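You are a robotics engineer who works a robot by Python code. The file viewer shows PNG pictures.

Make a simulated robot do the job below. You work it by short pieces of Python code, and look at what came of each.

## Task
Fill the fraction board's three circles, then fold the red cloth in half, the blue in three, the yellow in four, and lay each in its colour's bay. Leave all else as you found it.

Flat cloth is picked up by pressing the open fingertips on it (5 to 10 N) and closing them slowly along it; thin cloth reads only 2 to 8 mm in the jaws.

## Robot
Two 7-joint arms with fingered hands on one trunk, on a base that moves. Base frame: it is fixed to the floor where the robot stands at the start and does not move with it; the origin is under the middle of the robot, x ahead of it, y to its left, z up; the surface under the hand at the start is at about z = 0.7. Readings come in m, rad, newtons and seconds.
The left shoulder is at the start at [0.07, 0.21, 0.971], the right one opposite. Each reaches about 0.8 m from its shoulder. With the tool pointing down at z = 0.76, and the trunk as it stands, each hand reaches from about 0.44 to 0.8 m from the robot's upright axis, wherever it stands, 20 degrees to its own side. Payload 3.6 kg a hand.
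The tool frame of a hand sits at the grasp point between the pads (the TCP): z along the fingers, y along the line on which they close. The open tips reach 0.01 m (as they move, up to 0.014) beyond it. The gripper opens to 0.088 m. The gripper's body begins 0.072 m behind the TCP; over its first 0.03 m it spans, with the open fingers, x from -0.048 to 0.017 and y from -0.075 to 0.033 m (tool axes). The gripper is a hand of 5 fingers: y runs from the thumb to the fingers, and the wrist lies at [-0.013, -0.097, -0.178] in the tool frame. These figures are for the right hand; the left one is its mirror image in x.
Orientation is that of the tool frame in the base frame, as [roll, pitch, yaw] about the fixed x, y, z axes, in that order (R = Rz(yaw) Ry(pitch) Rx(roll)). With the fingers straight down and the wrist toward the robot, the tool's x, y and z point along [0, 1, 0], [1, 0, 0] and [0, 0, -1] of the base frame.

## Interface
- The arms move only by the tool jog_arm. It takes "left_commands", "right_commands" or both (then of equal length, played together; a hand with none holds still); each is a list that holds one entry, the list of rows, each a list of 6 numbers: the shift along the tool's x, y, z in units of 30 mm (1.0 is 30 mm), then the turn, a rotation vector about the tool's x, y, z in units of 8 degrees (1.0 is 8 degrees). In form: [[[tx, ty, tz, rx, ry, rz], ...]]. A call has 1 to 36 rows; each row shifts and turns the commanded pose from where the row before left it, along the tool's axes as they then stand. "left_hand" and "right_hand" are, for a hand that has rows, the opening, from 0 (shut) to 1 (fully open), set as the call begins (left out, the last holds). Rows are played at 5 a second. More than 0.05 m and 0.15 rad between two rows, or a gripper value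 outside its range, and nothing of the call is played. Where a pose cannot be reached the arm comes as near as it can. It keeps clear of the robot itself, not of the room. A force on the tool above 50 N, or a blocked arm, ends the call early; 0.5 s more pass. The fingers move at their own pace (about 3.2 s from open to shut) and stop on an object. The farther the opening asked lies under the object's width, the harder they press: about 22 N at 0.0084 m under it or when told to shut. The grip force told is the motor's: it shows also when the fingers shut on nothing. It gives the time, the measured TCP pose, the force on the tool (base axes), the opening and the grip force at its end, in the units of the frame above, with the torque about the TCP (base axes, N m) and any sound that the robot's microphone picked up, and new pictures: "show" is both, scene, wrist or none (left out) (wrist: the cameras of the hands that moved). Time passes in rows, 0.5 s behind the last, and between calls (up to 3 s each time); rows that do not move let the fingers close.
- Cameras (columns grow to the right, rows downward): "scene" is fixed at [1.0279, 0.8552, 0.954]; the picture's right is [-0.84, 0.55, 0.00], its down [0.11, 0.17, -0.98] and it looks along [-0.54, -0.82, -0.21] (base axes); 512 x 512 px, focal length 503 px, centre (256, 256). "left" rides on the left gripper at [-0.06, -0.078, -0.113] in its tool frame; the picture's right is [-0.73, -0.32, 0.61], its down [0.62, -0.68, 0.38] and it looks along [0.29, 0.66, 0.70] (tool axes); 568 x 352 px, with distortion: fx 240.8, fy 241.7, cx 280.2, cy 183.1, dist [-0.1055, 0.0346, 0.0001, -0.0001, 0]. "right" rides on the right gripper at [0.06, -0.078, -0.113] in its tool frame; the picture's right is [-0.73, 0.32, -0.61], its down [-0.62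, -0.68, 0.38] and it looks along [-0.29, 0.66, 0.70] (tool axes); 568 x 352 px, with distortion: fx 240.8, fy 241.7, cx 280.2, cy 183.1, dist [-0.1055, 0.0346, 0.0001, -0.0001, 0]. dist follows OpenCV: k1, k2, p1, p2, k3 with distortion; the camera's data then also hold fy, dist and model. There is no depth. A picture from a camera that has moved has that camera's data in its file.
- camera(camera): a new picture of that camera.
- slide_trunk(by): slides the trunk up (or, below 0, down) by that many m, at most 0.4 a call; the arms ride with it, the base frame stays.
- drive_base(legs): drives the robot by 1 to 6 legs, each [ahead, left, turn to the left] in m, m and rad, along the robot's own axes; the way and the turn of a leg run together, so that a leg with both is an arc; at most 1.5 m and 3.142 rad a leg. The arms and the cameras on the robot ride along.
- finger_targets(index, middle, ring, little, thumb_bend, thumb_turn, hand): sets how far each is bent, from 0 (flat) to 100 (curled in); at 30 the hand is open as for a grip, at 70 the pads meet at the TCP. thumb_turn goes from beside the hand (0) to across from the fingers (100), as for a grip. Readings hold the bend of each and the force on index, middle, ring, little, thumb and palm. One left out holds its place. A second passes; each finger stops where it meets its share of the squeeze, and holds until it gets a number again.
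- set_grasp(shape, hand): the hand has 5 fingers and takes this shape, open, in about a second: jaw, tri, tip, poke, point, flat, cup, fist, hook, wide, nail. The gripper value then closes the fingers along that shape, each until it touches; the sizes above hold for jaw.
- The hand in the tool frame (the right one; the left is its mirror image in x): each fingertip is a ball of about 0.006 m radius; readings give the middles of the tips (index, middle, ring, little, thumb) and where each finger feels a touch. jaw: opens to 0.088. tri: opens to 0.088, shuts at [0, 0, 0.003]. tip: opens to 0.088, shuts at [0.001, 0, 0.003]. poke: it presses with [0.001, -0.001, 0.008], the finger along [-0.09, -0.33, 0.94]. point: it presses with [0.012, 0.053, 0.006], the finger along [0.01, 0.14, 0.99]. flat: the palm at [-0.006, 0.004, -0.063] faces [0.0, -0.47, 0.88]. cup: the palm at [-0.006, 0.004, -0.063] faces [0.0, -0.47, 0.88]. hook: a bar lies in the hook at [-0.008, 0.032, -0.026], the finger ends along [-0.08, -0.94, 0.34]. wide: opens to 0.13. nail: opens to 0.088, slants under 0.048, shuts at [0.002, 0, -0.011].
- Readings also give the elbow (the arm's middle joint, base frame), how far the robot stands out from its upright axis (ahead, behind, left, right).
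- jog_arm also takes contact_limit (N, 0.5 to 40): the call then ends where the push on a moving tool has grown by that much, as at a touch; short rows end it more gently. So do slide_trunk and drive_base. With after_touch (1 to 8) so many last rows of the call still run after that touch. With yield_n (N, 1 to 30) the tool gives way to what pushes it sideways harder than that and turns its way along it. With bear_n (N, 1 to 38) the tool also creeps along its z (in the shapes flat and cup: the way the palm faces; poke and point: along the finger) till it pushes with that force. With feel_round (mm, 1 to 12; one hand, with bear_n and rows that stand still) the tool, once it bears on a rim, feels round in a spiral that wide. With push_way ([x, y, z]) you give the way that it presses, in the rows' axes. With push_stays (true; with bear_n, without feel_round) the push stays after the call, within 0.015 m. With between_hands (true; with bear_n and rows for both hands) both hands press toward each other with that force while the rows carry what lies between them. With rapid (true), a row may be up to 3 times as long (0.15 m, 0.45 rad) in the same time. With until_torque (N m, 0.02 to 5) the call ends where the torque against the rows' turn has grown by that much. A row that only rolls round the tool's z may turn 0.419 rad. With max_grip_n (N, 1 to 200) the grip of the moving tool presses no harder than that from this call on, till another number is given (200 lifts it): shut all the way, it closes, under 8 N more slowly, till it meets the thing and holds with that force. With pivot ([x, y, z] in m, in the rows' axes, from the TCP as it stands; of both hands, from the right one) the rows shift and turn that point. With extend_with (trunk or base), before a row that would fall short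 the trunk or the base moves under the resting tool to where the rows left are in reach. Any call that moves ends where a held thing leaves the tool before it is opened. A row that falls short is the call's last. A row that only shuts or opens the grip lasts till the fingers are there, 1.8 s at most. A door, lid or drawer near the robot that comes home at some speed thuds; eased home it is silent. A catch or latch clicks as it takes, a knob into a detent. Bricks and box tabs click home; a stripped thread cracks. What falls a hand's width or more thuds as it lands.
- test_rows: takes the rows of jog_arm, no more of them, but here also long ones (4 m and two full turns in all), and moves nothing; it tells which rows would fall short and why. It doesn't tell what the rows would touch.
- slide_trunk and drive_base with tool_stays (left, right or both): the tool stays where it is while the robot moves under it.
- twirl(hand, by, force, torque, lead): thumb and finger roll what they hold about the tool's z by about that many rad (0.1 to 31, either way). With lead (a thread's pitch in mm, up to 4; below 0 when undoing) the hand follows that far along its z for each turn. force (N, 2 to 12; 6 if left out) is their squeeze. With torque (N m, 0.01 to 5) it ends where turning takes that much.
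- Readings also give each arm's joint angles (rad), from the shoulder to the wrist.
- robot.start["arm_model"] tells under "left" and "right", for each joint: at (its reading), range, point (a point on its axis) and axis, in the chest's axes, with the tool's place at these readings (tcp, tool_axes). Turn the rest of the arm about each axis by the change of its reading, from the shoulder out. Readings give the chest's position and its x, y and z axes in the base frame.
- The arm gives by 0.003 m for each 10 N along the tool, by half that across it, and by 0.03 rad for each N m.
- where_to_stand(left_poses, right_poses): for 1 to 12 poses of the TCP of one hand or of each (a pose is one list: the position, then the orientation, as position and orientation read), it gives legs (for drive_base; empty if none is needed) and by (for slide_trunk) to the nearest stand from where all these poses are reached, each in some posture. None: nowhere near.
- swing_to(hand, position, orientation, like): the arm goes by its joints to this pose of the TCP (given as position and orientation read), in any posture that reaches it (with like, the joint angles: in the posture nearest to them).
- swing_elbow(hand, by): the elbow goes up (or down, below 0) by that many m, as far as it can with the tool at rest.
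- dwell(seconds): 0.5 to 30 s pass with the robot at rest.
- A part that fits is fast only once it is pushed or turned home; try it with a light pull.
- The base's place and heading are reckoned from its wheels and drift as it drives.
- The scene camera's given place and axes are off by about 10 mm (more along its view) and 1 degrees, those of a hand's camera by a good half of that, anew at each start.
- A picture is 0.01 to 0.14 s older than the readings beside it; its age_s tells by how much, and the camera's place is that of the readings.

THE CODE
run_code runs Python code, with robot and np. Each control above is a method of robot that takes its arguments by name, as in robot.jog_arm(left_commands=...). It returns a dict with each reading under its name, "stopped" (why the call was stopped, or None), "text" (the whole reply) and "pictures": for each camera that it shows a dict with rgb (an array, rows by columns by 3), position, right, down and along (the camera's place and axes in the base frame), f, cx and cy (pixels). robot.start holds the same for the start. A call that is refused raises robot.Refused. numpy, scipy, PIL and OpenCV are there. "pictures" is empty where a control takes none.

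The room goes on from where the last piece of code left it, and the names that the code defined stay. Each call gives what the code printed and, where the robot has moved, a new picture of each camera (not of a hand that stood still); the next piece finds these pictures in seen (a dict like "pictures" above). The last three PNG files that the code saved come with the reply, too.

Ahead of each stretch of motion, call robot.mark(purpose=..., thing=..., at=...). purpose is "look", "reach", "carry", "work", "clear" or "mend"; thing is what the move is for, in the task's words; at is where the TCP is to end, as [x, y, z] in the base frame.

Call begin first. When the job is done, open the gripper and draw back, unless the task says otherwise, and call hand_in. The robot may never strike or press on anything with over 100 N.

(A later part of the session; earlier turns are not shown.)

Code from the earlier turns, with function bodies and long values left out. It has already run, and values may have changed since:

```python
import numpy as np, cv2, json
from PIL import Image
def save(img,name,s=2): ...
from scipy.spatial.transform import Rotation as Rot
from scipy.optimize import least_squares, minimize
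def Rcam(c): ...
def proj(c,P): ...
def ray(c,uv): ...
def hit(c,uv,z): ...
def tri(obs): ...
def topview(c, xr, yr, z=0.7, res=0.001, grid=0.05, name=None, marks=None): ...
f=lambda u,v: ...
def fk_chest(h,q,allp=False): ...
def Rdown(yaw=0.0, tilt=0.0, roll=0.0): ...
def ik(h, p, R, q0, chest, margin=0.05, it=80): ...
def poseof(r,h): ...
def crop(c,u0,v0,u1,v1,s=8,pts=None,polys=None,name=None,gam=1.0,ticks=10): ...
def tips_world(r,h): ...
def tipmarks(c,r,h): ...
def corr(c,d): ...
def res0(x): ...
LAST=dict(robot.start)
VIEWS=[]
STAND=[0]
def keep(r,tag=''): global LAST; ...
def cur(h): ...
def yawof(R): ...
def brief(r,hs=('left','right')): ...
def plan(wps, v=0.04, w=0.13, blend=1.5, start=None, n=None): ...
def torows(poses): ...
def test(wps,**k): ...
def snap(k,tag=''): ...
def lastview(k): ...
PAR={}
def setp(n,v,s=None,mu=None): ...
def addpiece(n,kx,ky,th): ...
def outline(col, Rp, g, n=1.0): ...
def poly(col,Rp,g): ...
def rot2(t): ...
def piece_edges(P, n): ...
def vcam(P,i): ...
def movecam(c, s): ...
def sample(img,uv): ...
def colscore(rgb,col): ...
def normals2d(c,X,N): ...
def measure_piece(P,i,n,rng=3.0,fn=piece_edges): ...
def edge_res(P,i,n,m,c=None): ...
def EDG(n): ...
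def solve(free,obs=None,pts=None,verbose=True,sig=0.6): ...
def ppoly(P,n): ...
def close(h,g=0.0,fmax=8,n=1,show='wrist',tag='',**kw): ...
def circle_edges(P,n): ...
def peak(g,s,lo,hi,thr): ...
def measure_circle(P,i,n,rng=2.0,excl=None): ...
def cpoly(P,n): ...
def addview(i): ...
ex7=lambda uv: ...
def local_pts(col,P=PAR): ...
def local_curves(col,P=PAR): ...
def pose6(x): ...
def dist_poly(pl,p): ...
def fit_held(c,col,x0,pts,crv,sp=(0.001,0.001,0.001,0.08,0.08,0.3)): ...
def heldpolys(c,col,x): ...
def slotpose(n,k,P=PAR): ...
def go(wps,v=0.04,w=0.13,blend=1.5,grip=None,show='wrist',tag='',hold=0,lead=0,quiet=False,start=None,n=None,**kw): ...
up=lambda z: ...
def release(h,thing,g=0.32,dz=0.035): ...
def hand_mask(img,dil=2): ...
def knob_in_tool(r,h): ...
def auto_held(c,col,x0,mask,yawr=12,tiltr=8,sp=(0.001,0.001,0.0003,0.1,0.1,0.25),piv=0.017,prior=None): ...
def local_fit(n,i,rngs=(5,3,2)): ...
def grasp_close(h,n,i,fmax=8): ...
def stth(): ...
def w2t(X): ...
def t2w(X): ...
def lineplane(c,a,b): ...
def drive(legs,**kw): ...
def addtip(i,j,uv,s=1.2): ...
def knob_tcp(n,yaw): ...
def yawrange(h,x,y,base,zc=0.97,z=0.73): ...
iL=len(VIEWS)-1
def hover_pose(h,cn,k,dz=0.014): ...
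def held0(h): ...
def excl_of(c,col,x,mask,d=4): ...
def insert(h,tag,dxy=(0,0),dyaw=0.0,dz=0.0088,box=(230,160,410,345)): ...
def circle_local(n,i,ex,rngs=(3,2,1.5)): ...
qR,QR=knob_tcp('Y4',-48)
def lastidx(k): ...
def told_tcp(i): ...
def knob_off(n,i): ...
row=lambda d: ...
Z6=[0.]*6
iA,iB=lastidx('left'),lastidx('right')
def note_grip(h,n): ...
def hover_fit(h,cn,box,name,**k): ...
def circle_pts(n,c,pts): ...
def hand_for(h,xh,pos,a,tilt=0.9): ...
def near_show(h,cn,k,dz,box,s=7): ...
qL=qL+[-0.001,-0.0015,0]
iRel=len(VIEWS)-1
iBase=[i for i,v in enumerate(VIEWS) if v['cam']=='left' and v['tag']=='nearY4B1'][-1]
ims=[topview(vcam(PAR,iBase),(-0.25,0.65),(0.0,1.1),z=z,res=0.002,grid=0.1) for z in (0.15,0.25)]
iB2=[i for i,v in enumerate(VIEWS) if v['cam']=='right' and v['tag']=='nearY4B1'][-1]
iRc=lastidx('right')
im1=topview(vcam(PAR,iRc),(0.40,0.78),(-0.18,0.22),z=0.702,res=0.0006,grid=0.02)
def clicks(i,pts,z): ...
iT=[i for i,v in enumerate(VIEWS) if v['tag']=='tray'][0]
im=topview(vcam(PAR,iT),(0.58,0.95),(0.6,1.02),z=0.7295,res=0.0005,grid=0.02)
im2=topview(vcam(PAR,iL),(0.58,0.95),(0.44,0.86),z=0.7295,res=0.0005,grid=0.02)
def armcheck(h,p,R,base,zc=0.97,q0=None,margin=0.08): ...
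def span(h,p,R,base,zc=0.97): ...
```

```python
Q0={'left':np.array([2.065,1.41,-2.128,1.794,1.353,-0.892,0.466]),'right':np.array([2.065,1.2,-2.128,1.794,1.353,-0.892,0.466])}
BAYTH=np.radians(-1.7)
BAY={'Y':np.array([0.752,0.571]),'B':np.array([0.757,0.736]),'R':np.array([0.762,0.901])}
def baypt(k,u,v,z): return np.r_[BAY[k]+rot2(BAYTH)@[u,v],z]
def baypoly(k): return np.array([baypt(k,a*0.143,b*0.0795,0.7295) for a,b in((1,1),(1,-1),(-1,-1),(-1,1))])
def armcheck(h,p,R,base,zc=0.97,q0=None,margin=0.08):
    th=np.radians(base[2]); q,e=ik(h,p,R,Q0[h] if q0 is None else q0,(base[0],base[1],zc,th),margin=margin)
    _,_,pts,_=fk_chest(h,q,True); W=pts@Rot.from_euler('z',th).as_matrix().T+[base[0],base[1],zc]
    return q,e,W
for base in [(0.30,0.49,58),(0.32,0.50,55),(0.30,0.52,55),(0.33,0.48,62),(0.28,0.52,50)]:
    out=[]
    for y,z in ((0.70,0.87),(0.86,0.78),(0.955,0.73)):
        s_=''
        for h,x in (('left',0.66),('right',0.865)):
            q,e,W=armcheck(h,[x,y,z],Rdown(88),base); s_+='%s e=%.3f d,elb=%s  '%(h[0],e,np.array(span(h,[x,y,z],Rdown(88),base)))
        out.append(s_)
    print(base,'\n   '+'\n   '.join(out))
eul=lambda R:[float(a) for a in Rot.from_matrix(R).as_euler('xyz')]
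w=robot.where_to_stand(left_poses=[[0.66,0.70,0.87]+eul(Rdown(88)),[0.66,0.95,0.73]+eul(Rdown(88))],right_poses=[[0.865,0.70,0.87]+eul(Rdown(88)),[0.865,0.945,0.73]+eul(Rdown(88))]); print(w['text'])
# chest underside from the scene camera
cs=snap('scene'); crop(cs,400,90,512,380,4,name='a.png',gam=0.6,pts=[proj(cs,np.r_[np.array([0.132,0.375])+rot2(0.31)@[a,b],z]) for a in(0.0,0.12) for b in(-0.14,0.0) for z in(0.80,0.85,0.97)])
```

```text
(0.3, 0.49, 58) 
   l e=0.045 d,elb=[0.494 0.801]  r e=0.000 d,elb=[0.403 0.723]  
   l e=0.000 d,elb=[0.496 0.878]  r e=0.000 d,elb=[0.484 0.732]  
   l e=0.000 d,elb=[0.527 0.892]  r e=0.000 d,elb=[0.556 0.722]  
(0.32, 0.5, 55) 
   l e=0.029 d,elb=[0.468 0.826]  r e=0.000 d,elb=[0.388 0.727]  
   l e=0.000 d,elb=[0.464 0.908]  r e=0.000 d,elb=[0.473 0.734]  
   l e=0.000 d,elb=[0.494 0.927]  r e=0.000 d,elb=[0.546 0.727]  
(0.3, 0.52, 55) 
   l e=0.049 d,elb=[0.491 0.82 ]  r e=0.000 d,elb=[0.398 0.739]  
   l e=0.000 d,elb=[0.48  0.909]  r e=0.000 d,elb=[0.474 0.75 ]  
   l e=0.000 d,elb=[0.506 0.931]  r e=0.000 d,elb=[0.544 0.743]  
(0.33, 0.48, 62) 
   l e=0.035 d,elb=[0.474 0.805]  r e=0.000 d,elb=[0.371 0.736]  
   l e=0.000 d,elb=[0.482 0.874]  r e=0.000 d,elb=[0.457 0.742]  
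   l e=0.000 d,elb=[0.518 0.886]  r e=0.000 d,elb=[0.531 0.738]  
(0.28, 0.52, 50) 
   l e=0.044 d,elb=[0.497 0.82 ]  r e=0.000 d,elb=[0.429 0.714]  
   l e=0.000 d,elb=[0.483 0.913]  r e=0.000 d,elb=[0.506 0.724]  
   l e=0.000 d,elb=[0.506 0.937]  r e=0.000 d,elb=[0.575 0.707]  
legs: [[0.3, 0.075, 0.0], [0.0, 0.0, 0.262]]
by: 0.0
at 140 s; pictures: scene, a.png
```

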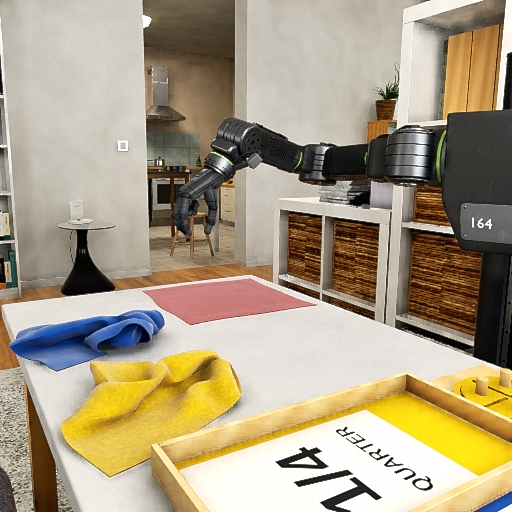

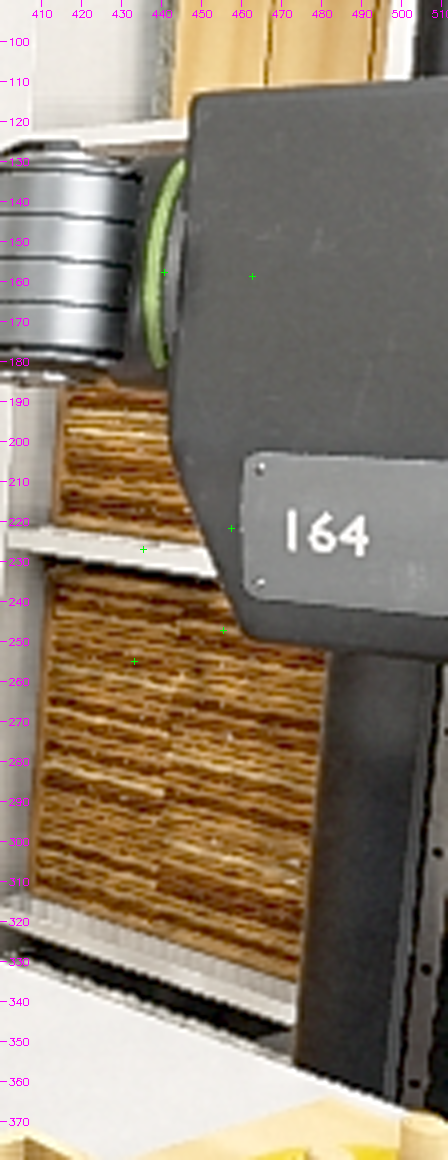

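```python
def bestik(h,p,R,base,zc,margin=0.08):
    best=None
    for q0 in (Q0[h],np.array([1.3,0.8,-1.3,1.2,0.6,-0.9,0.8]),np.array([2.0,0.4,-1.9,1.7,1.2,-1.1,1.4])):
        q,e,W=armcheck(h,p,R,base,zc,q0,margin)
        if best is None or e<best[1]: best=(q,e,W)
        if e<1e-3: break
    return best
for zc in (0.97,1.05,1.10):
  for base in [(0.31,0.47,58),(0.33,0.48,55),(0.34,0.46,52),(0.32,0.50,55)]:
    s_=''
    for y,z in ((0.72,0.87),(0.78,0.84),(0.86,0.78),(0.955,0.73)):
        for h,x in (('left',0.66),('right',0.865)):
            q,e,W=bestik(h,[x,y,z],Rdown(88),base,zc); s_+='%s %.3f (%.2f,%.2f) '%(h[0],e,*span(h,[x,y,z],Rdown(88),base,zc))
    print(zc,base,s_)
```

```text
0.97 (0.31, 0.47, 58) l 0.023 (0.48,0.81) r 0.000 (0.41,0.71) l 0.003 (0.48,0.84) r 0.000 (0.44,0.71) l 0.000 (0.49,0.87) r 0.000 (0.49,0.71) l 0.000 (0.53,0.88) r 0.000 (0.56,0.70) 
0.97 (0.33, 0.48, 55) l 0.007 (0.45,0.84) r 0.000 (0.40,0.71) l 0.000 (0.45,0.87) r 0.000 (0.43,0.71) l 0.000 (0.46,0.90) r 0.000 (0.48,0.71) l 0.000 (0.49,0.92) r 0.000 (0.56,0.71) 
0.97 (0.34, 0.46, 52) l 0.000 (0.43,0.84) r 0.000 (0.41,0.68) l 0.000 (0.43,0.87) r 0.000 (0.44,0.68) l 0.000 (0.44,0.90) r 0.000 (0.50,0.68) l 0.000 (0.48,0.91) r 0.000 (0.58,0.67) 
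0.97 (0.32, 0.5, 55) l 0.021 (0.47,0.84) r 0.000 (0.40,0.73) l 0.000 (0.46,0.87) r 0.000 (0.42,0.73) l 0.000 (0.46,0.91) r 0.000 (0.47,0.73) l 0.000 (0.49,0.93) r 0.000 (0.55,0.73) 
1.05 (0.31, 0.47, 58) l 0.031 (0.47,0.81) r 0.000 (0.41,0.71) l 0.008 (0.48,0.84) r 0.000 (0.44,0.71) l 0.000 (0.50,0.86) r 0.000 (0.50,0.71) l 0.000 (0.54,0.87) r 0.000 (0.58,0.69) 
1.05 (0.33, 0.48, 55) l 0.017 (0.45,0.84) r 0.000 (0.39,0.71) l 0.000 (0.45,0.87) r 0.000 (0.43,0.71) l 0.000 (0.47,0.89) r 0.000 (0.49,0.71) l 0.000 (0.51,0.90) r 0.000 (0.57,0.70) 
1.05 (0.34, 0.46, 52) l 0.000 (0.43,0.84) r 0.000 (0.40,0.68) l 0.000 (0.43,0.87) r 0.000 (0.44,0.69) l 0.000 (0.45,0.89) r 0.000 (0.51,0.68) l 0.000 (0.50,0.90) r 0.000 (0.59,0.65) 
1.05 (0.32, 0.5, 55) l 0.031 (0.46,0.84) r 0.000 (0.39,0.73) l 0.006 (0.46,0.88) r 0.000 (0.42,0.73) l 0.000 (0.47,0.90) r 0.000 (0.48,0.73) l 0.000 (0.51,0.92) r 0.000 (0.56,0.72) 
1.1 (0.31, 0.47, 58) l 0.037 (0.48,0.81) r 0.000 (0.41,0.71) l 0.012 (0.48,0.84) r 0.000 (0.45,0.71) l 0.000 (0.51,0.85) r 0.000 (0.51,0.71) l 0.000 (0.56,0.85) r 0.000 (0.59,0.67) 
1.1 (0.33, 0.48, 55) l 0.024 (0.45,0.84) r 0.000 (0.39,0.71) l 0.000 (0.45,0.87) r 0.000 (0.43,0.71) l 0.000 (0.48,0.89) r 0.000 (0.50,0.71) l 0.000 (0.53,0.89) r 0.000 (0.58,0.68) 
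1.1 (0.34, 0.46, 52) l 0.001 (0.43,0.84) r 0.000 (0.41,0.68) l 0.000 (0.44,0.87) r 0.000 (0.45,0.68) l 0.000 (0.47,0.89) r 0.000 (0.52,0.68) l 0.000 (0.51,0.89) r 0.008 (0.60,0.62) 
1.1 (0.32, 0.5, 55) l 0.038 (0.46,0.84) r 0.000 (0.39,0.73) l 0.011 (0.46,0.87) r 0.000 (0.43,0.73) l 0.000 (0.48,0.90) r 0.000 (0.49,0.73) l 0.000 (0.53,0.90) r 0.000 (0.57,0.70)
at 140 s; pictures: none, as the robot has not moved
```

```python
def leg_to(x,y,thdeg):
    # target in the told frame; one arc leg
    bx,by,bt=LAST['robot x, y, heading']; dth=np.radians(thdeg)-bt
    d=rot2(-bt-dth/2)@(np.array([x,y])-[bx,by]); s=np.sinc(dth/2/np.pi)
    return [float(d[0]/s),float(d[1]/s),float(dth)]
print(hit(vcam(PAR,0),(250.5,278),0.702))
robot.mark(purpose='reach',thing='red cloth',at=[0.573,0.1225,0.712])
lg=leg_to(0.05,0.03,0); print(lg)
r=drive([lg],tool_stays='right')
```

```text
[ 0.4362 -0.0933  0.702 ]
[-0.13216782044448788, -0.3239034452938138, -0.308]
t=147.6 stopped=None
 left p=[0.5985 0.3875 0.7656] yaw=32.3 zax=[ 0.019  0.003 -1.   ] F=[0.3 0.2 0.2] w=0.0270 gf=0.0 ff=[0.0, 0.0, 0.0, 0.0, 0.0, 0.1]
 right p=[ 0.6007 -0.0221  0.8296] yaw=-5.2 zax=[-0.005  0.003 -1.   ] F=[ 0.1 -0.2 -0.7] w=0.0266 gf=0.2 ff=[0.0, 0.0, 0.1, 0.0, 0.0, 0.0]
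[0.0477, 0.0394, -0.002] stands out [0.6, 0.27, 0.55, 0.4]
at 148 s; pictures: scene, right, left
```

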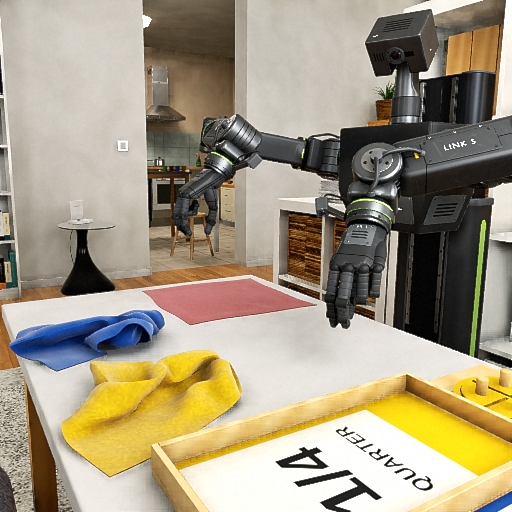

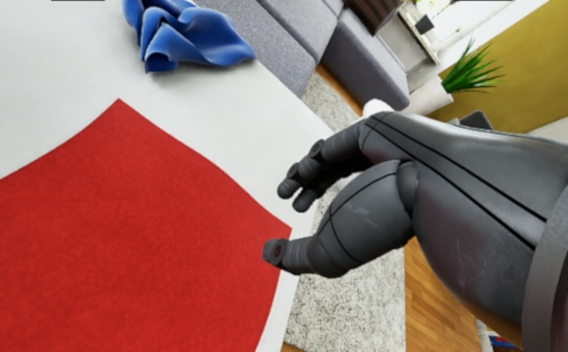

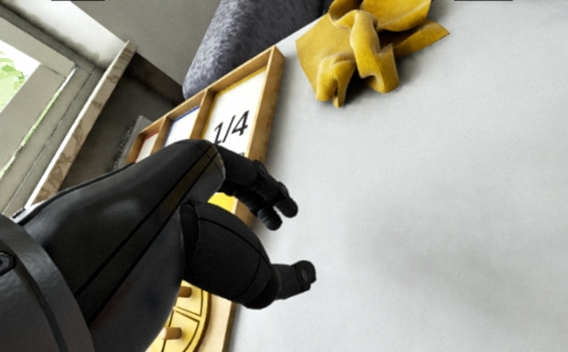

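```python
def refine_corner(img,uv,col='R',r=9):
    # intersect two fitted edge lines near a cloth corner
    u0,v0=int(uv[0])-r,int(uv[1])-r; sub=img[v0:v0+2*r+1,u0:u0+2*r+1].astype(float)
    s=cv2.resize(sub.min(2),None,fx=8,fy=8,interpolation=cv2.INTER_CUBIC); th=(np.percentile(s,3)+np.percentile(s,80))/2
    cn=max(cv2.findContours((s<th).astype(np.uint8),cv2.RETR_EXTERNAL,cv2.CHAIN_APPROX_NONE)[0],key=len)[:,0].astype(float)
    cn=cn[(cn.min(1)>2)&(cn.max(1)<s.shape[0]-3)]; cn=(cn+0.5)/8-0.5+[u0,v0]
    ys,xs=np.nonzero(s<th); cen=(np.array([xs.mean(),ys.mean()])+0.5)/8-0.5+[u0,v0]; d=np.array(uv,float)-cen; d/=np.linalg.norm(d)
    tip=cn[np.argmax(cn@d)]; e=cn-tip; sd=e[:,0]*d[1]-e[:,1]*d[0]; L_=[]
    for sg in(1,-1):
        q=cn[(sd*sg>0)&(np.linalg.norm(e,axis=1)>2)]; m_=q.mean(0); n=np.linalg.svd(q-m_)[2][1]; L_.append((n,n@m_))
    return np.linalg.solve([L_[0][0],L_[1][0]],[L_[0][1],L_[1][1]])
def localize(obs,sig=1.0):
    st='st%d'%STAND[0]; x0=PAR[st].copy()
    def res(x):
        P=dict(PAR); P[st]=x
        return np.concatenate([(proj(vcam(P,i),np.asarray(X,float))-uv)/sig for i,X,uv in obs]+[(x-x0)/[0.02,0.02,0.012]])
    s=least_squares(res,x0,x_scale=0.01); PAR[st]=s.x; print(st,s.x,'res',np.round(s.fun,1))
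snap('right'); iR=len(VIEWS)-1; snap('left'); iL=len(VIEWS)-1
C1=np.r_[PAR['c1'],0.702]; C2=np.r_[PAR['c2'],0.702]; C3=np.r_[PAR['c3'],0.702]; C4=np.array([0.4365,-0.094,0.702])
im=VIEWS[iR]['c']['rgb']; u1=refine_corner(im,(119,99)); u3=refine_corner(im,(290,228),r=7); print(u1,u3)
localize([(iR,C1,u1),(iR,C3,u3)])
c=vcam(PAR,iL); crop(c,180,20,340,200,6,polys=[proj(c,baypoly(k)) for k in 'YBR'],name='a.png')
```

```text
[118.0507  97.6715] [291.8483 227.8599]
st3 [ 0.0013 -0.0007  0.0026] res [ 0.4  0.5 -0.9 -0.2 -0.  -0.3 -0.1]
at 148 s; pictures: a.png
```

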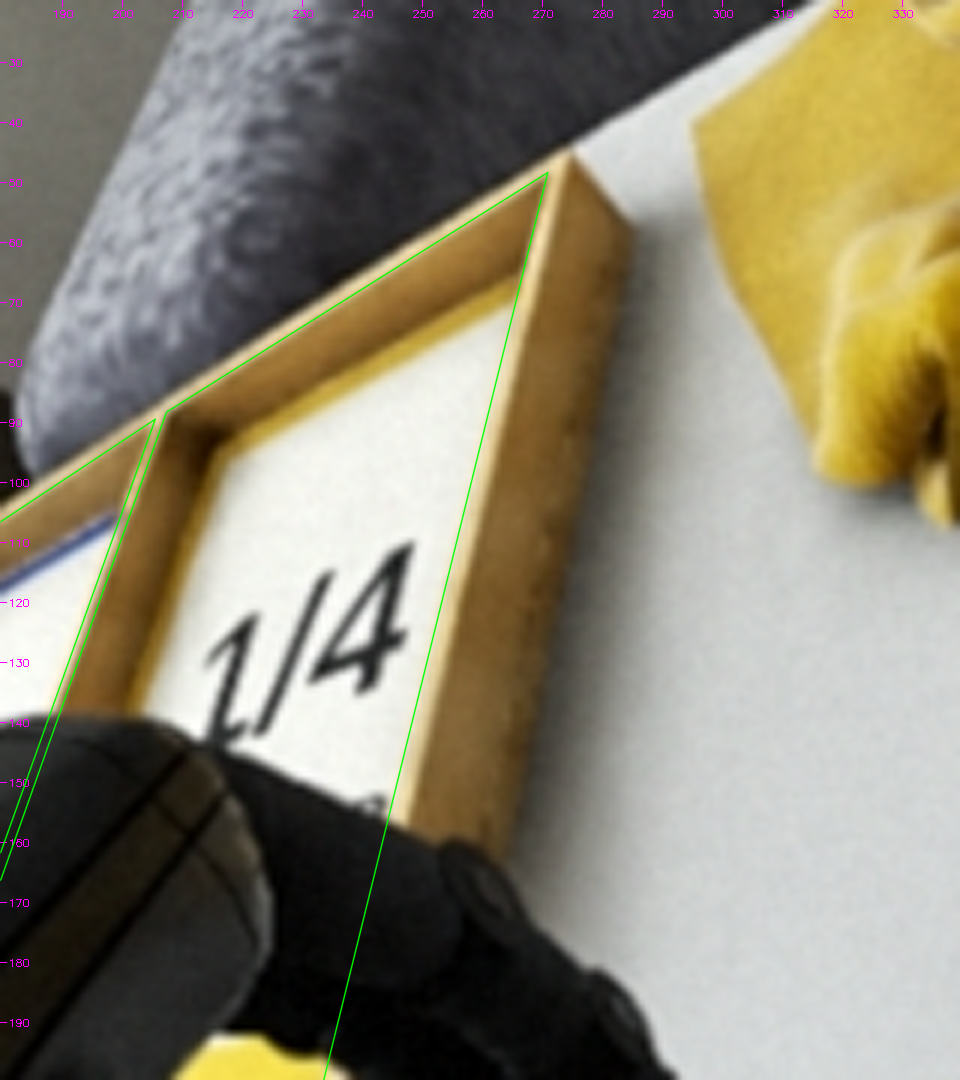

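```python
mL=(C1+C2)/2; mR=(C3+C4)/2; e=(mL-mR)/np.linalg.norm(mL-mR); yawc=np.degrees(np.arctan2(-e[0],e[1]))-np.degrees(stth())
gL=w2t(mL-0.024*e); gR=w2t(mR+0.021*e); gL[2]=gR[2]=0.7145; Rg=Rdown(yawc,1.5); print(gL,gR,yawc)
wp={'left':[(gL+[0,0.02,0.045],Rg),(gL+up(0.02),Rg),(gL,Rg)],'right':[(gR+[0.002,0.004,0.045],Rg),(gR+up(0.02),Rg),(gR,Rg)]}
vv=[0.04,0.025,0.012]
rt=test(wp,v=vv); assert 'every row is in reach' in rt['text']
r=go(wp,v=vv,grip={'left':0.56,'right':0.56},tag='overRed',show='both'); print(r['left_fingertips'],r['right_fingertips'])
```

```text
[0.5703 0.1227 0.7145] [ 0.5596 -0.0788  0.7145] -3.0392435870201133
11 rows: every row is in reach
left fingertips at the last pose, as now bent (base frame): [[0.59, 0.113, 0.712], [0.591, 0.128, 0.712], [0.564, 0.143, 0.76], [0.563, 0.153, 0.766], [0.55, 0.123, 0.711]]
right fingertips at the last pose, as now bent (base frame): [[0.58, -0.073, 0.711], [0.579, -0.088, 0.711], [0.551, -0.101, 0.76], [0.55, -0.11, 0.766], [0.539, -0.079, 0.71]]
t=150.5 stopped=None
 left p=[0.5707 0.1217 0.7143] yaw=-3.2 zax=[ 0.025  0.001 -1.   ] F=[ 0.8 -0.2 -0.1] w=0.0474 gf=0.1 ff=[0.0, 0.0, 0.1, 0.1, 0.0, 0.0]
 right p=[ 0.5602 -0.0792  0.7138] yaw=-3.3 zax=[ 0.021  0.001 -1.   ] F=[-0.1  0.7  0. ] w=0.0481 gf=0.0 ff=[0.0, 0.1, 0.0, 0.0, 0.1, 0.0]
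  | left joints allow a turn about the tool's z of: [0.698, -1.745]
  | right joints allow a turn about the tool's z of: [1.745, -0.873]
[[-0.0079, 0.0316, 0.0033], [0.0073, 0.0314, 0.0025], [0.0215, -0.0057, -0.0456], [0.0306, -0.0076, -0.0523], [0.0014, -0.031, 0.0031]] [[0.0082, 0.0303, 0.0034], [-0.0075, 0.0313, 0.0042], [-0.0209, -0.0068, -0.0461], [-0.0303, -0.0072, -0.052], [-0.0003, -0.0312, 0.0032]]
at 150 s; pictures: scene, right, left
```

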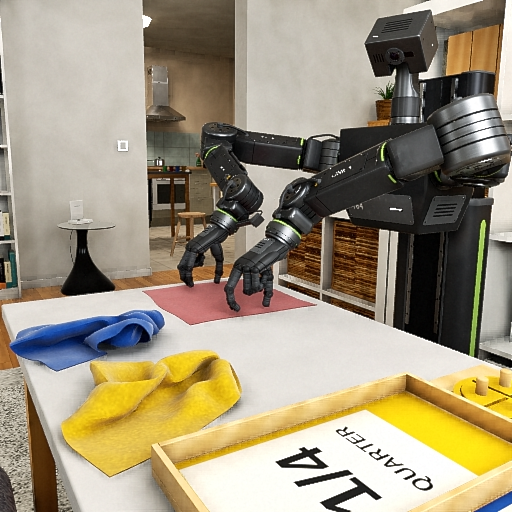

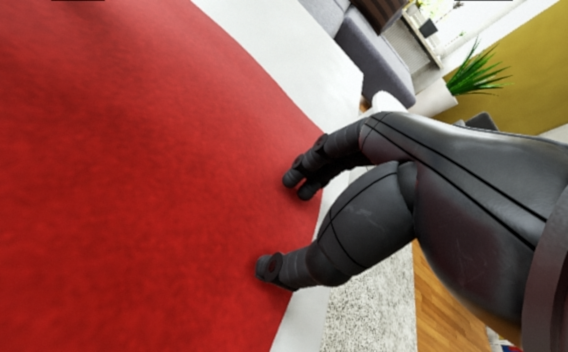

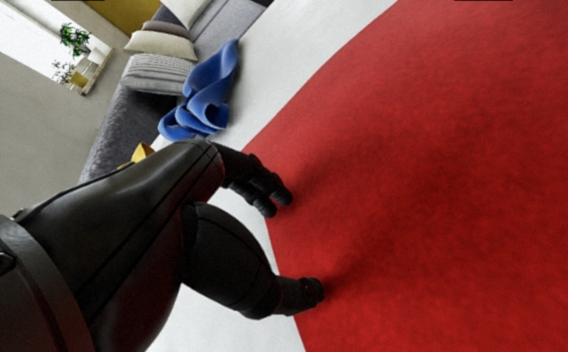

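```python
def press(hs,N=6,n=5,tag='press'):
    r=keep(robot.jog_arm(**{h+'_commands':[[Z6]*n] for h in hs},bear_n=N),tag); brief(r,hs); return r
def pinch(hs,N=6,n=11,fmax=14,tag='pinch'):
    a={h+'_commands':[[Z6]*n] for h in hs}; a.update({h+'_hand':0.0 for h in hs})
    r=keep(robot.jog_arm(**a,bear_n=N,max_grip_n=fmax,show='both'),tag); brief(r,hs)
    for h in hs: print(h,r[h+'_fingertips'])
    return r
robot.mark(purpose='work',thing='red cloth',at=list(gL-up(0.005)))
r=press(['left','right'])
r=pinch(['left','right'])
Image.fromarray(np.hstack([crop(lastview('left'),200,130,420,330,4,gam=0.7),crop(lastview('right'),160,120,380,320,4,gam=0.7)])).save('a.png')
crop(lastview('scene'),130,230,330,340,8,name='b.png',gam=0.8)
```

```text
t=151.9 stopped=None
 left p=[0.5706 0.1218 0.7109] yaw=-3.2 zax=[ 0.021  0.001 -1.   ] F=[1.  0.5 7. ] w=0.0492 gf=0.1 ff=[0.0, 0.1, 0.0, 0.0, 0.0, 0.0]
 right p=[ 0.56   -0.0791  0.7103] yaw=-3.3 zax=[ 0.02   0.001 -1.   ] F=[0.2 0.5 7. ] w=0.0488 gf=0.0 ff=[0.1, 0.0, 0.1, 0.0, 0.0, 0.0]
  | left joints allow a turn about the tool's z of: [0.873, -1.745]
  | right joints allow a turn about the tool's z of: [1.745, -0.873]
t=156.9 stopped=None
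 left p=[0.5701 0.1219 0.7115] yaw=-3.2 zax=[ 0.025  0.001 -1.   ] F=[-0.2 -0.5  4.9] w=0.0000 gf=13.4 ff=[0.0, 0.0, 0.0, 0.0, 0.0, 0.0]
 right p=[ 0.5595 -0.0789  0.7098] yaw=-3.3 zax=[ 0.021  0.002 -1.   ] F=[-1.5  2.   6.5] w=0.0000 gf=13.6 ff=[0.1, 0.0, 0.0, 0.0, 0.1, 0.0]
  | left joints allow a turn about the tool's z of: [0.873, -1.745]
  | right joints allow a turn about the tool's z of: [1.745, -0.873]
left [[-0.0082, -0.0016, 0.0018], [0.0086, -0.0009, 0.0028], [0.0211, -0.0037, -0.0551], [0.0312, -0.0056, -0.0585], [-0.0004, -0.012, 0.0028]]
right [[0.0064, -0.0039, 0.0014], [-0.0065, -0.0055, 0.0011], [-0.021, -0.0036, -0.0548], [-0.0313, -0.0039, -0.0604], [0.0007, -0.0167, 0.0022]]
at 157 s; pictures: scene, right, left, a.png, b.png
```

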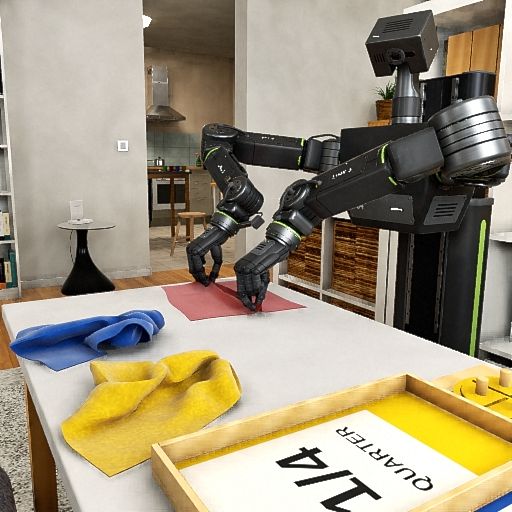

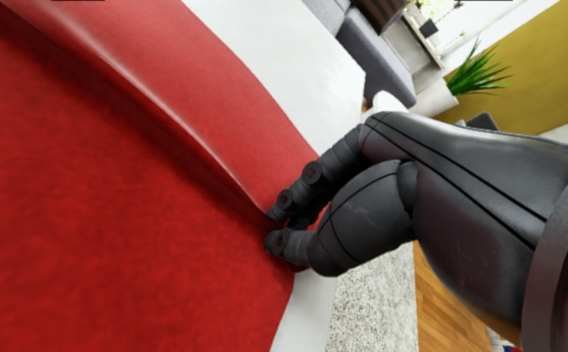

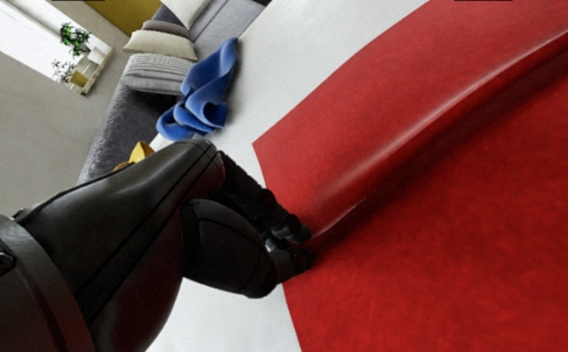

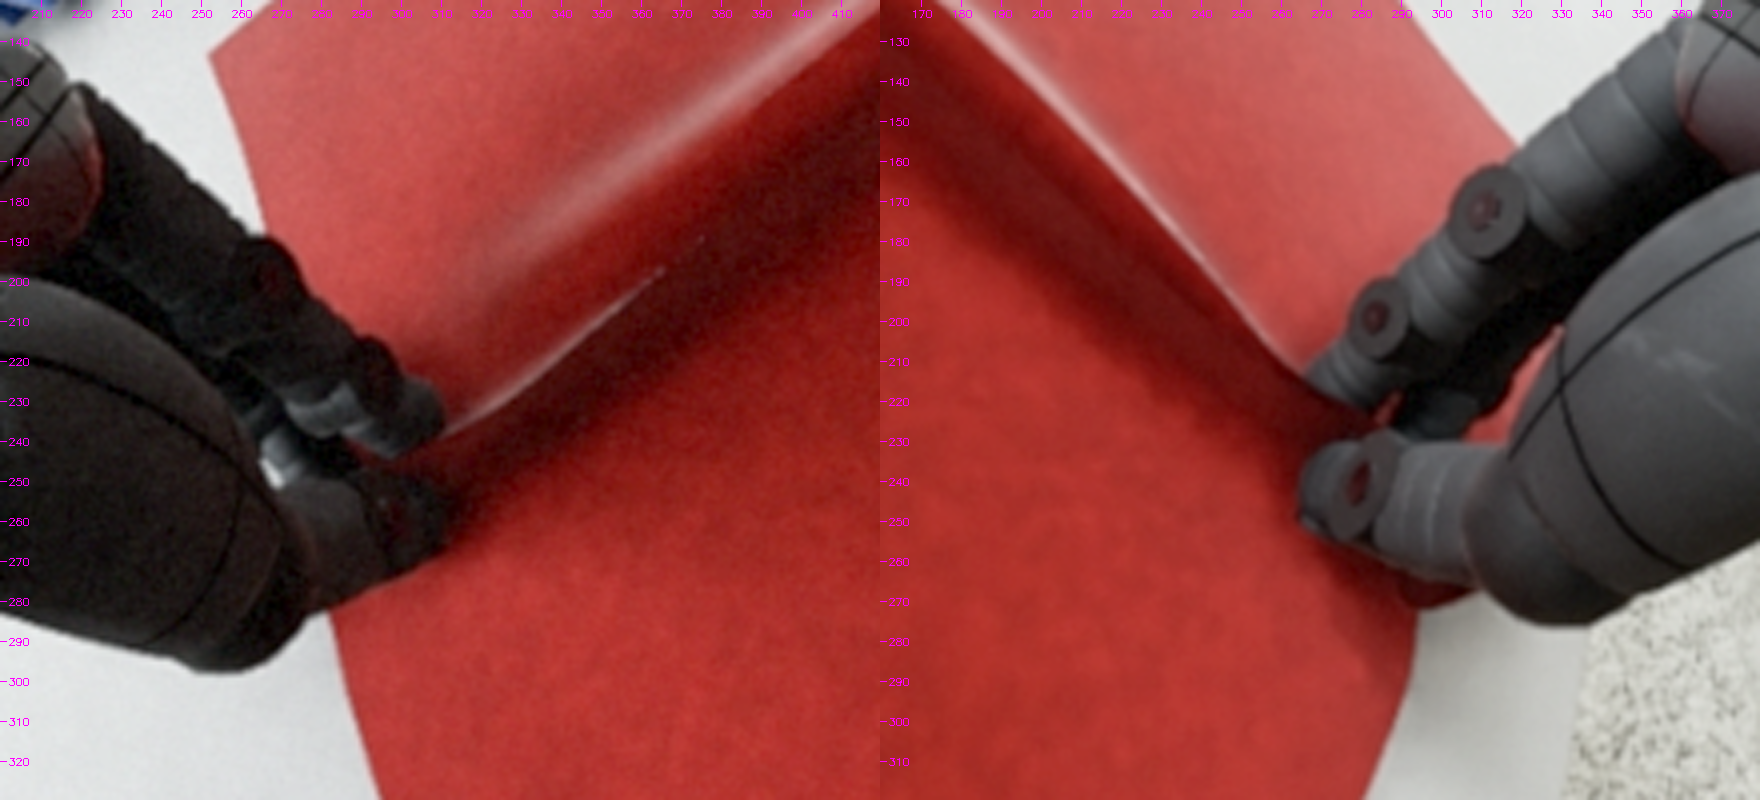

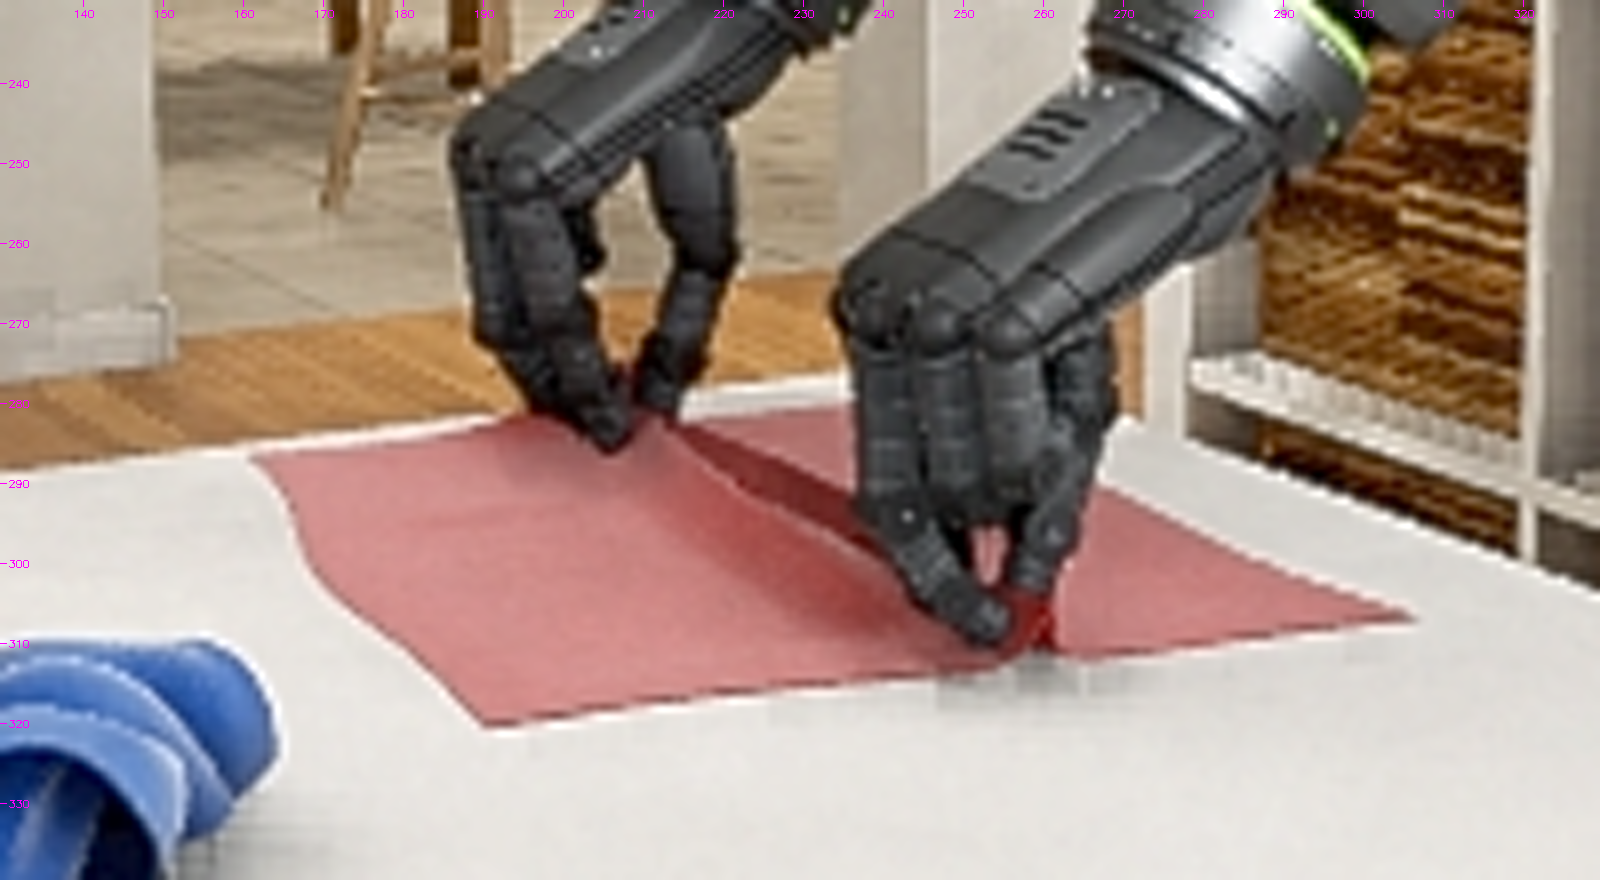

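```python
pR,RR=cur('right'); pL,RL=cur('left')
robot.mark(purpose='work',thing='red cloth',at=list(pL+up(0.15)))
r=go({'left':[(pL+up(0.02),RL),(pL+up(0.15),RL)],'right':[(pR+up(0.02),RR),(pR+up(0.15),RR)]},v=[0.008,0.018],hold=2,tag='redLift',show='both')
print(r['left_fingertips'],r['right_fingertips'])
crop(lastview('scene'),130,130,330,340,6,name='b.png',gam=0.8)
```

```text
t=160.2 stopped=None
 left p=[0.5699 0.1214 0.859 ] yaw=-3.2 zax=[ 0.027  0.001 -1.   ] F=[0.7 0.5 0.1] w=0.0000 gf=14.5 ff=[0.0, 0.0, 0.1, 0.0, 0.0, 0.1]
 right p=[ 0.5588 -0.0791  0.8565] yaw=-3.3 zax=[ 0.023  0.001 -1.   ] F=[ 0.3  0.8 -0.9] w=0.0000 gf=14.4 ff=[0.0, 0.0, 0.0, 0.0, 0.0, 0.0]
  | left joints allow a turn about the tool's z of: [2.094, -1.396]
  | right joints allow a turn about the tool's z of: [1.396, -2.269]
[[-0.0073, -0.001, 0.0019], [0.0086, -0.0009, 0.0028], [0.0211, -0.0037, -0.0551], [0.0312, -0.0056, -0.0585], [0.0002, -0.0113, 0.0028]] [[0.0064, -0.0039, 0.0014], [-0.0071, -0.0044, 0.0014], [-0.021, -0.0036, -0.0548], [-0.0313, -0.0039, -0.0604], [0.0007, -0.0167, 0.0022]]
at 160 s; pictures: scene, right, left, b.png
```

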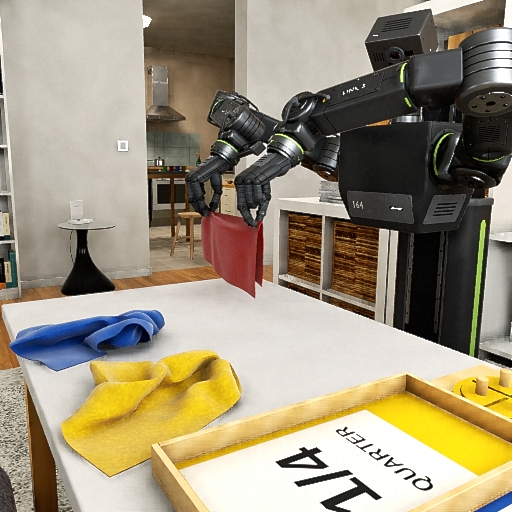

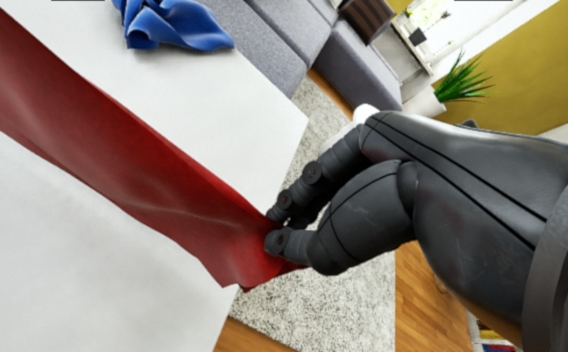

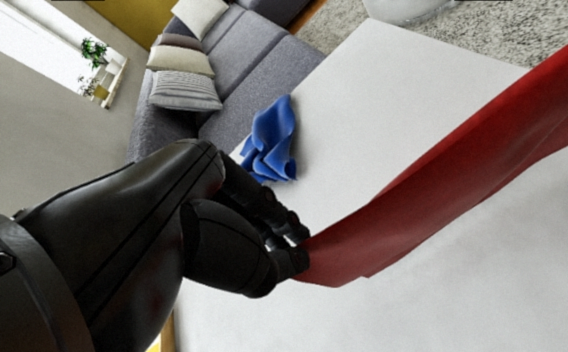

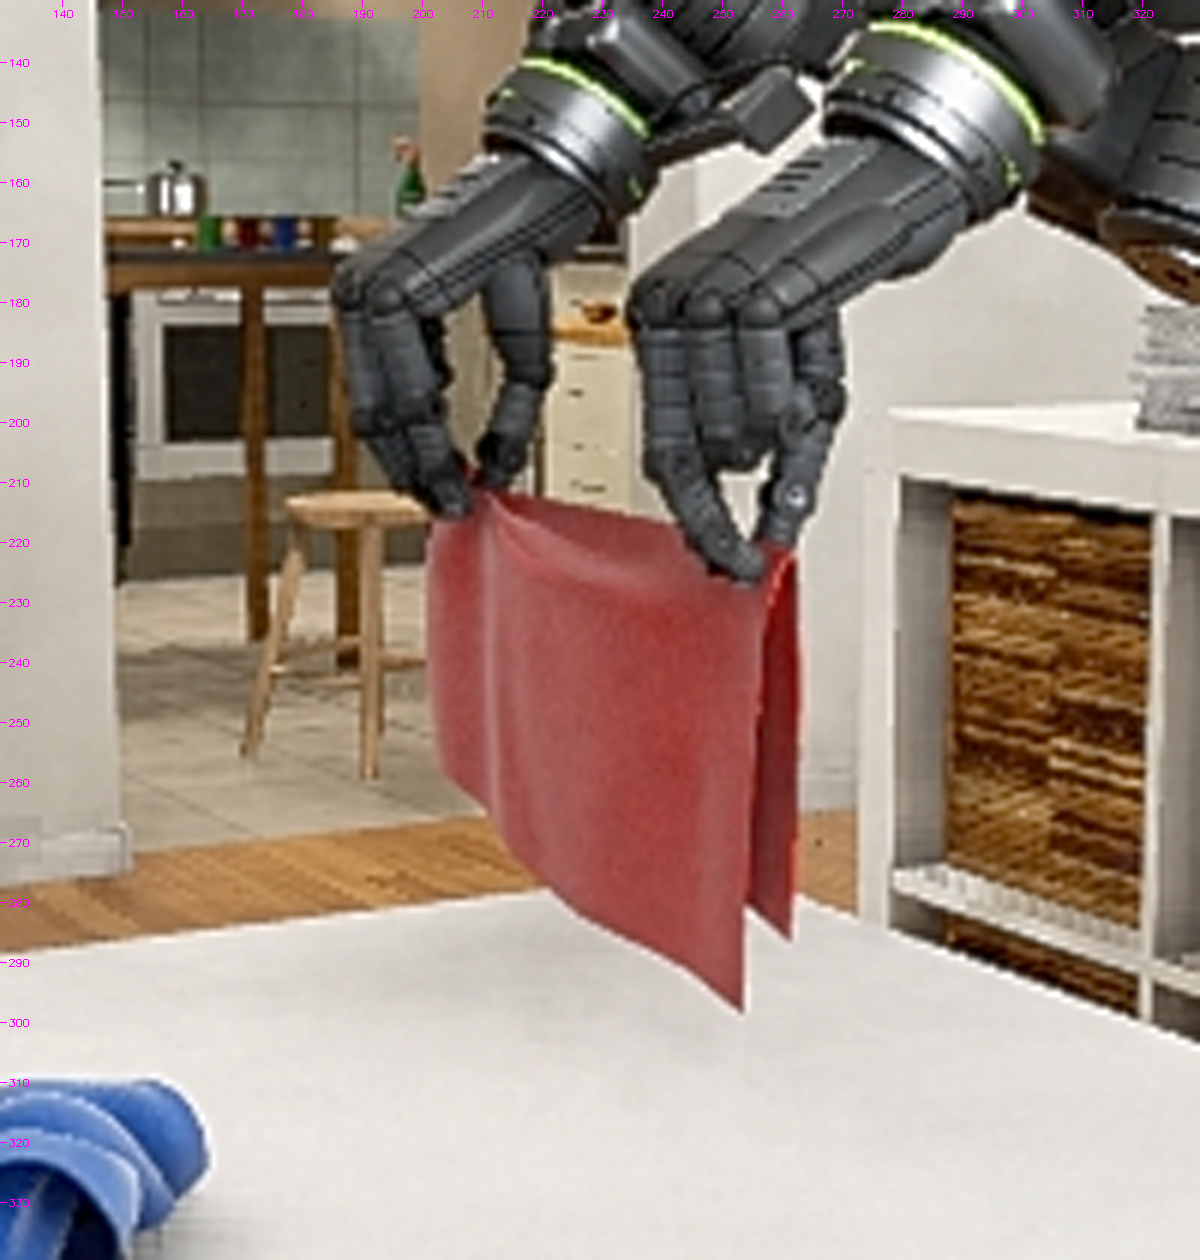

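```python
cs=lastview('scene')
def on_plane(c,uv,p0,n):
    d=ray(c,uv)[0]; o=np.asarray(c['position']); return o+d*((np.asarray(p0)-o)@n)/(d@n)
print('corners',on_plane(cs,(253.5,298.5),[0.57,0.146,0],np.array([0.052,1,0])),on_plane(cs,(261.5,286.3),[0.57,0.146,0],np.array([0.052,1,0])),on_plane(cs,(203.5,258.5),[0.56,-0.10,0],np.array([0.052,1,0])))
print('tops',on_plane(cs,(152,309.5),[0.79,0.15,0],np.array([0.3,1,0])),on_plane(cs,(205,350),[0.78,0.34,0],np.array([0.3,1,0])))
def base_clear(path):
    # path: list of (x,y,deg); constant-twist legs. returns min gaps: base to legs, column to table edge
    gl=gc=9; P=[]
    for a,b in zip(path[:-1],path[1:]):
        dth=np.radians(b[2]-a[2]); t0=np.radians(a[2]); v=rot2(-t0-dth/2)@(np.array(b[:2])-a[:2])/np.sinc(dth/2/np.pi); p=np.array(a[:2],float)
        for k in range(50):
            th=t0+dth*(k+0.5)/50; p=p+rot2(th)@v/50; P.append((*p,th))
            for leg in ((0.465,-0.075),(0.49,0.96)):
                q=np.abs(rot2(-th)@(np.array(leg)-p))-[0.19,0.16]; gl=min(gl,np.linalg.norm(np.maximum(q,0))-0.08-0.035)
            for cn in ((-0.03,0.09),(-0.03,-0.09),(-0.24,0.09),(-0.24,-0.09)):
                w=p+rot2(th)@cn; gc=min(gc,0.417+0.022*w[1]-w[0])
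    return round(gl,3),round(gc,3)
print(base_clear([(0.048,0.039,0),(0.325,0.48,56)]),base_clear([(0.048,0.039,0),(0.10,0.24,14),(0.325,0.48,56)]))
def rigid(hs,c0,c1,dyaw,poses=None):
    D=Rot.from_euler('z',dyaw,degrees=True).as_matrix(); poses=poses or {h:cur(h) for h in hs}
    return {h:(np.asarray(c1)+D@(poses[h][0]-c0),D@poses[h][1]) for h in hs}
def path2(steps,poses=None):
    # steps: list of (centre, dyaw from now); both hands move as one body
    poses=poses or {h:cur(h) for h in('left','right')}; c0=(poses['left'][0]+poses['right'][0])/2; wp={'left':[],'right':[]}; pc,py=c0,0.0
    for c1,dy in steps:
        n=max(1,int(np.ceil(abs(dy-py)/8)))
        for k in range(1,n+1):
            q=rigid(('left','right'),c0,pc+(np.asarray(c1)-pc)*k/n,py+(dy-py)*k/n,poses)
            for h in q: wp[h].append(q[h])
        pc,py=np.asarray(c1,float),dy
    return wp
bx,by,bt=LAST['robot x, y, heading']
cC=np.r_[np.array([bx,by])+[0.485,-0.20],0.897]
wp=path2([(cC,24)]); test(wp,v=0.03)
```

```text
corners [0.5826 0.1453 0.7296] [0.5671 0.1462 0.7492] [ 0.5516 -0.0996  0.7565]
tops [0.7692 0.1563 0.741 ] [0.7769 0.3409 0.7393]
(np.float64(0.005), np.float64(0.044)) (np.float64(0.077), np.float64(0.044))
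9 rows: every row is in reach
left fingertips at the last pose, as now bent (base frame): [[0.499, -0.074, 0.897], [0.494, -0.06, 0.896], [0.485, -0.049, 0.953], [0.48, -0.04, 0.957], [0.486, -0.071, 0.895]]
right fingertips at the last pose, as now bent (base frame): [[0.563, -0.25, 0.894], [0.568, -0.263, 0.893], [0.571, -0.277, 0.95], [0.575, -0.286, 0.955], [0.554, -0.26, 0.893]]
at 162 s; pictures: scene
```

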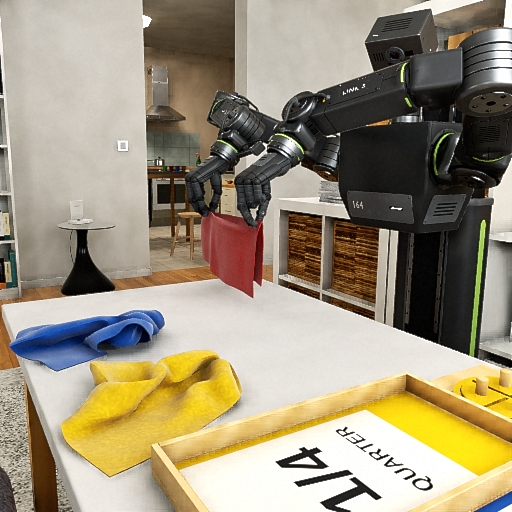

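```python
cR_=snap('right'); cL_=snap('left'); cs=snap('scene')
crop(cR_,180,180,340,320,8,name='a.png',gam=0.55)
crop(cL_,250,190,420,310,8,name='b.png',gam=0.55)
crop(cs,185,195,285,310,10,name='c.png',gam=0.7)
```

```text
at 162 s; pictures: a.png, b.png, c.png
```

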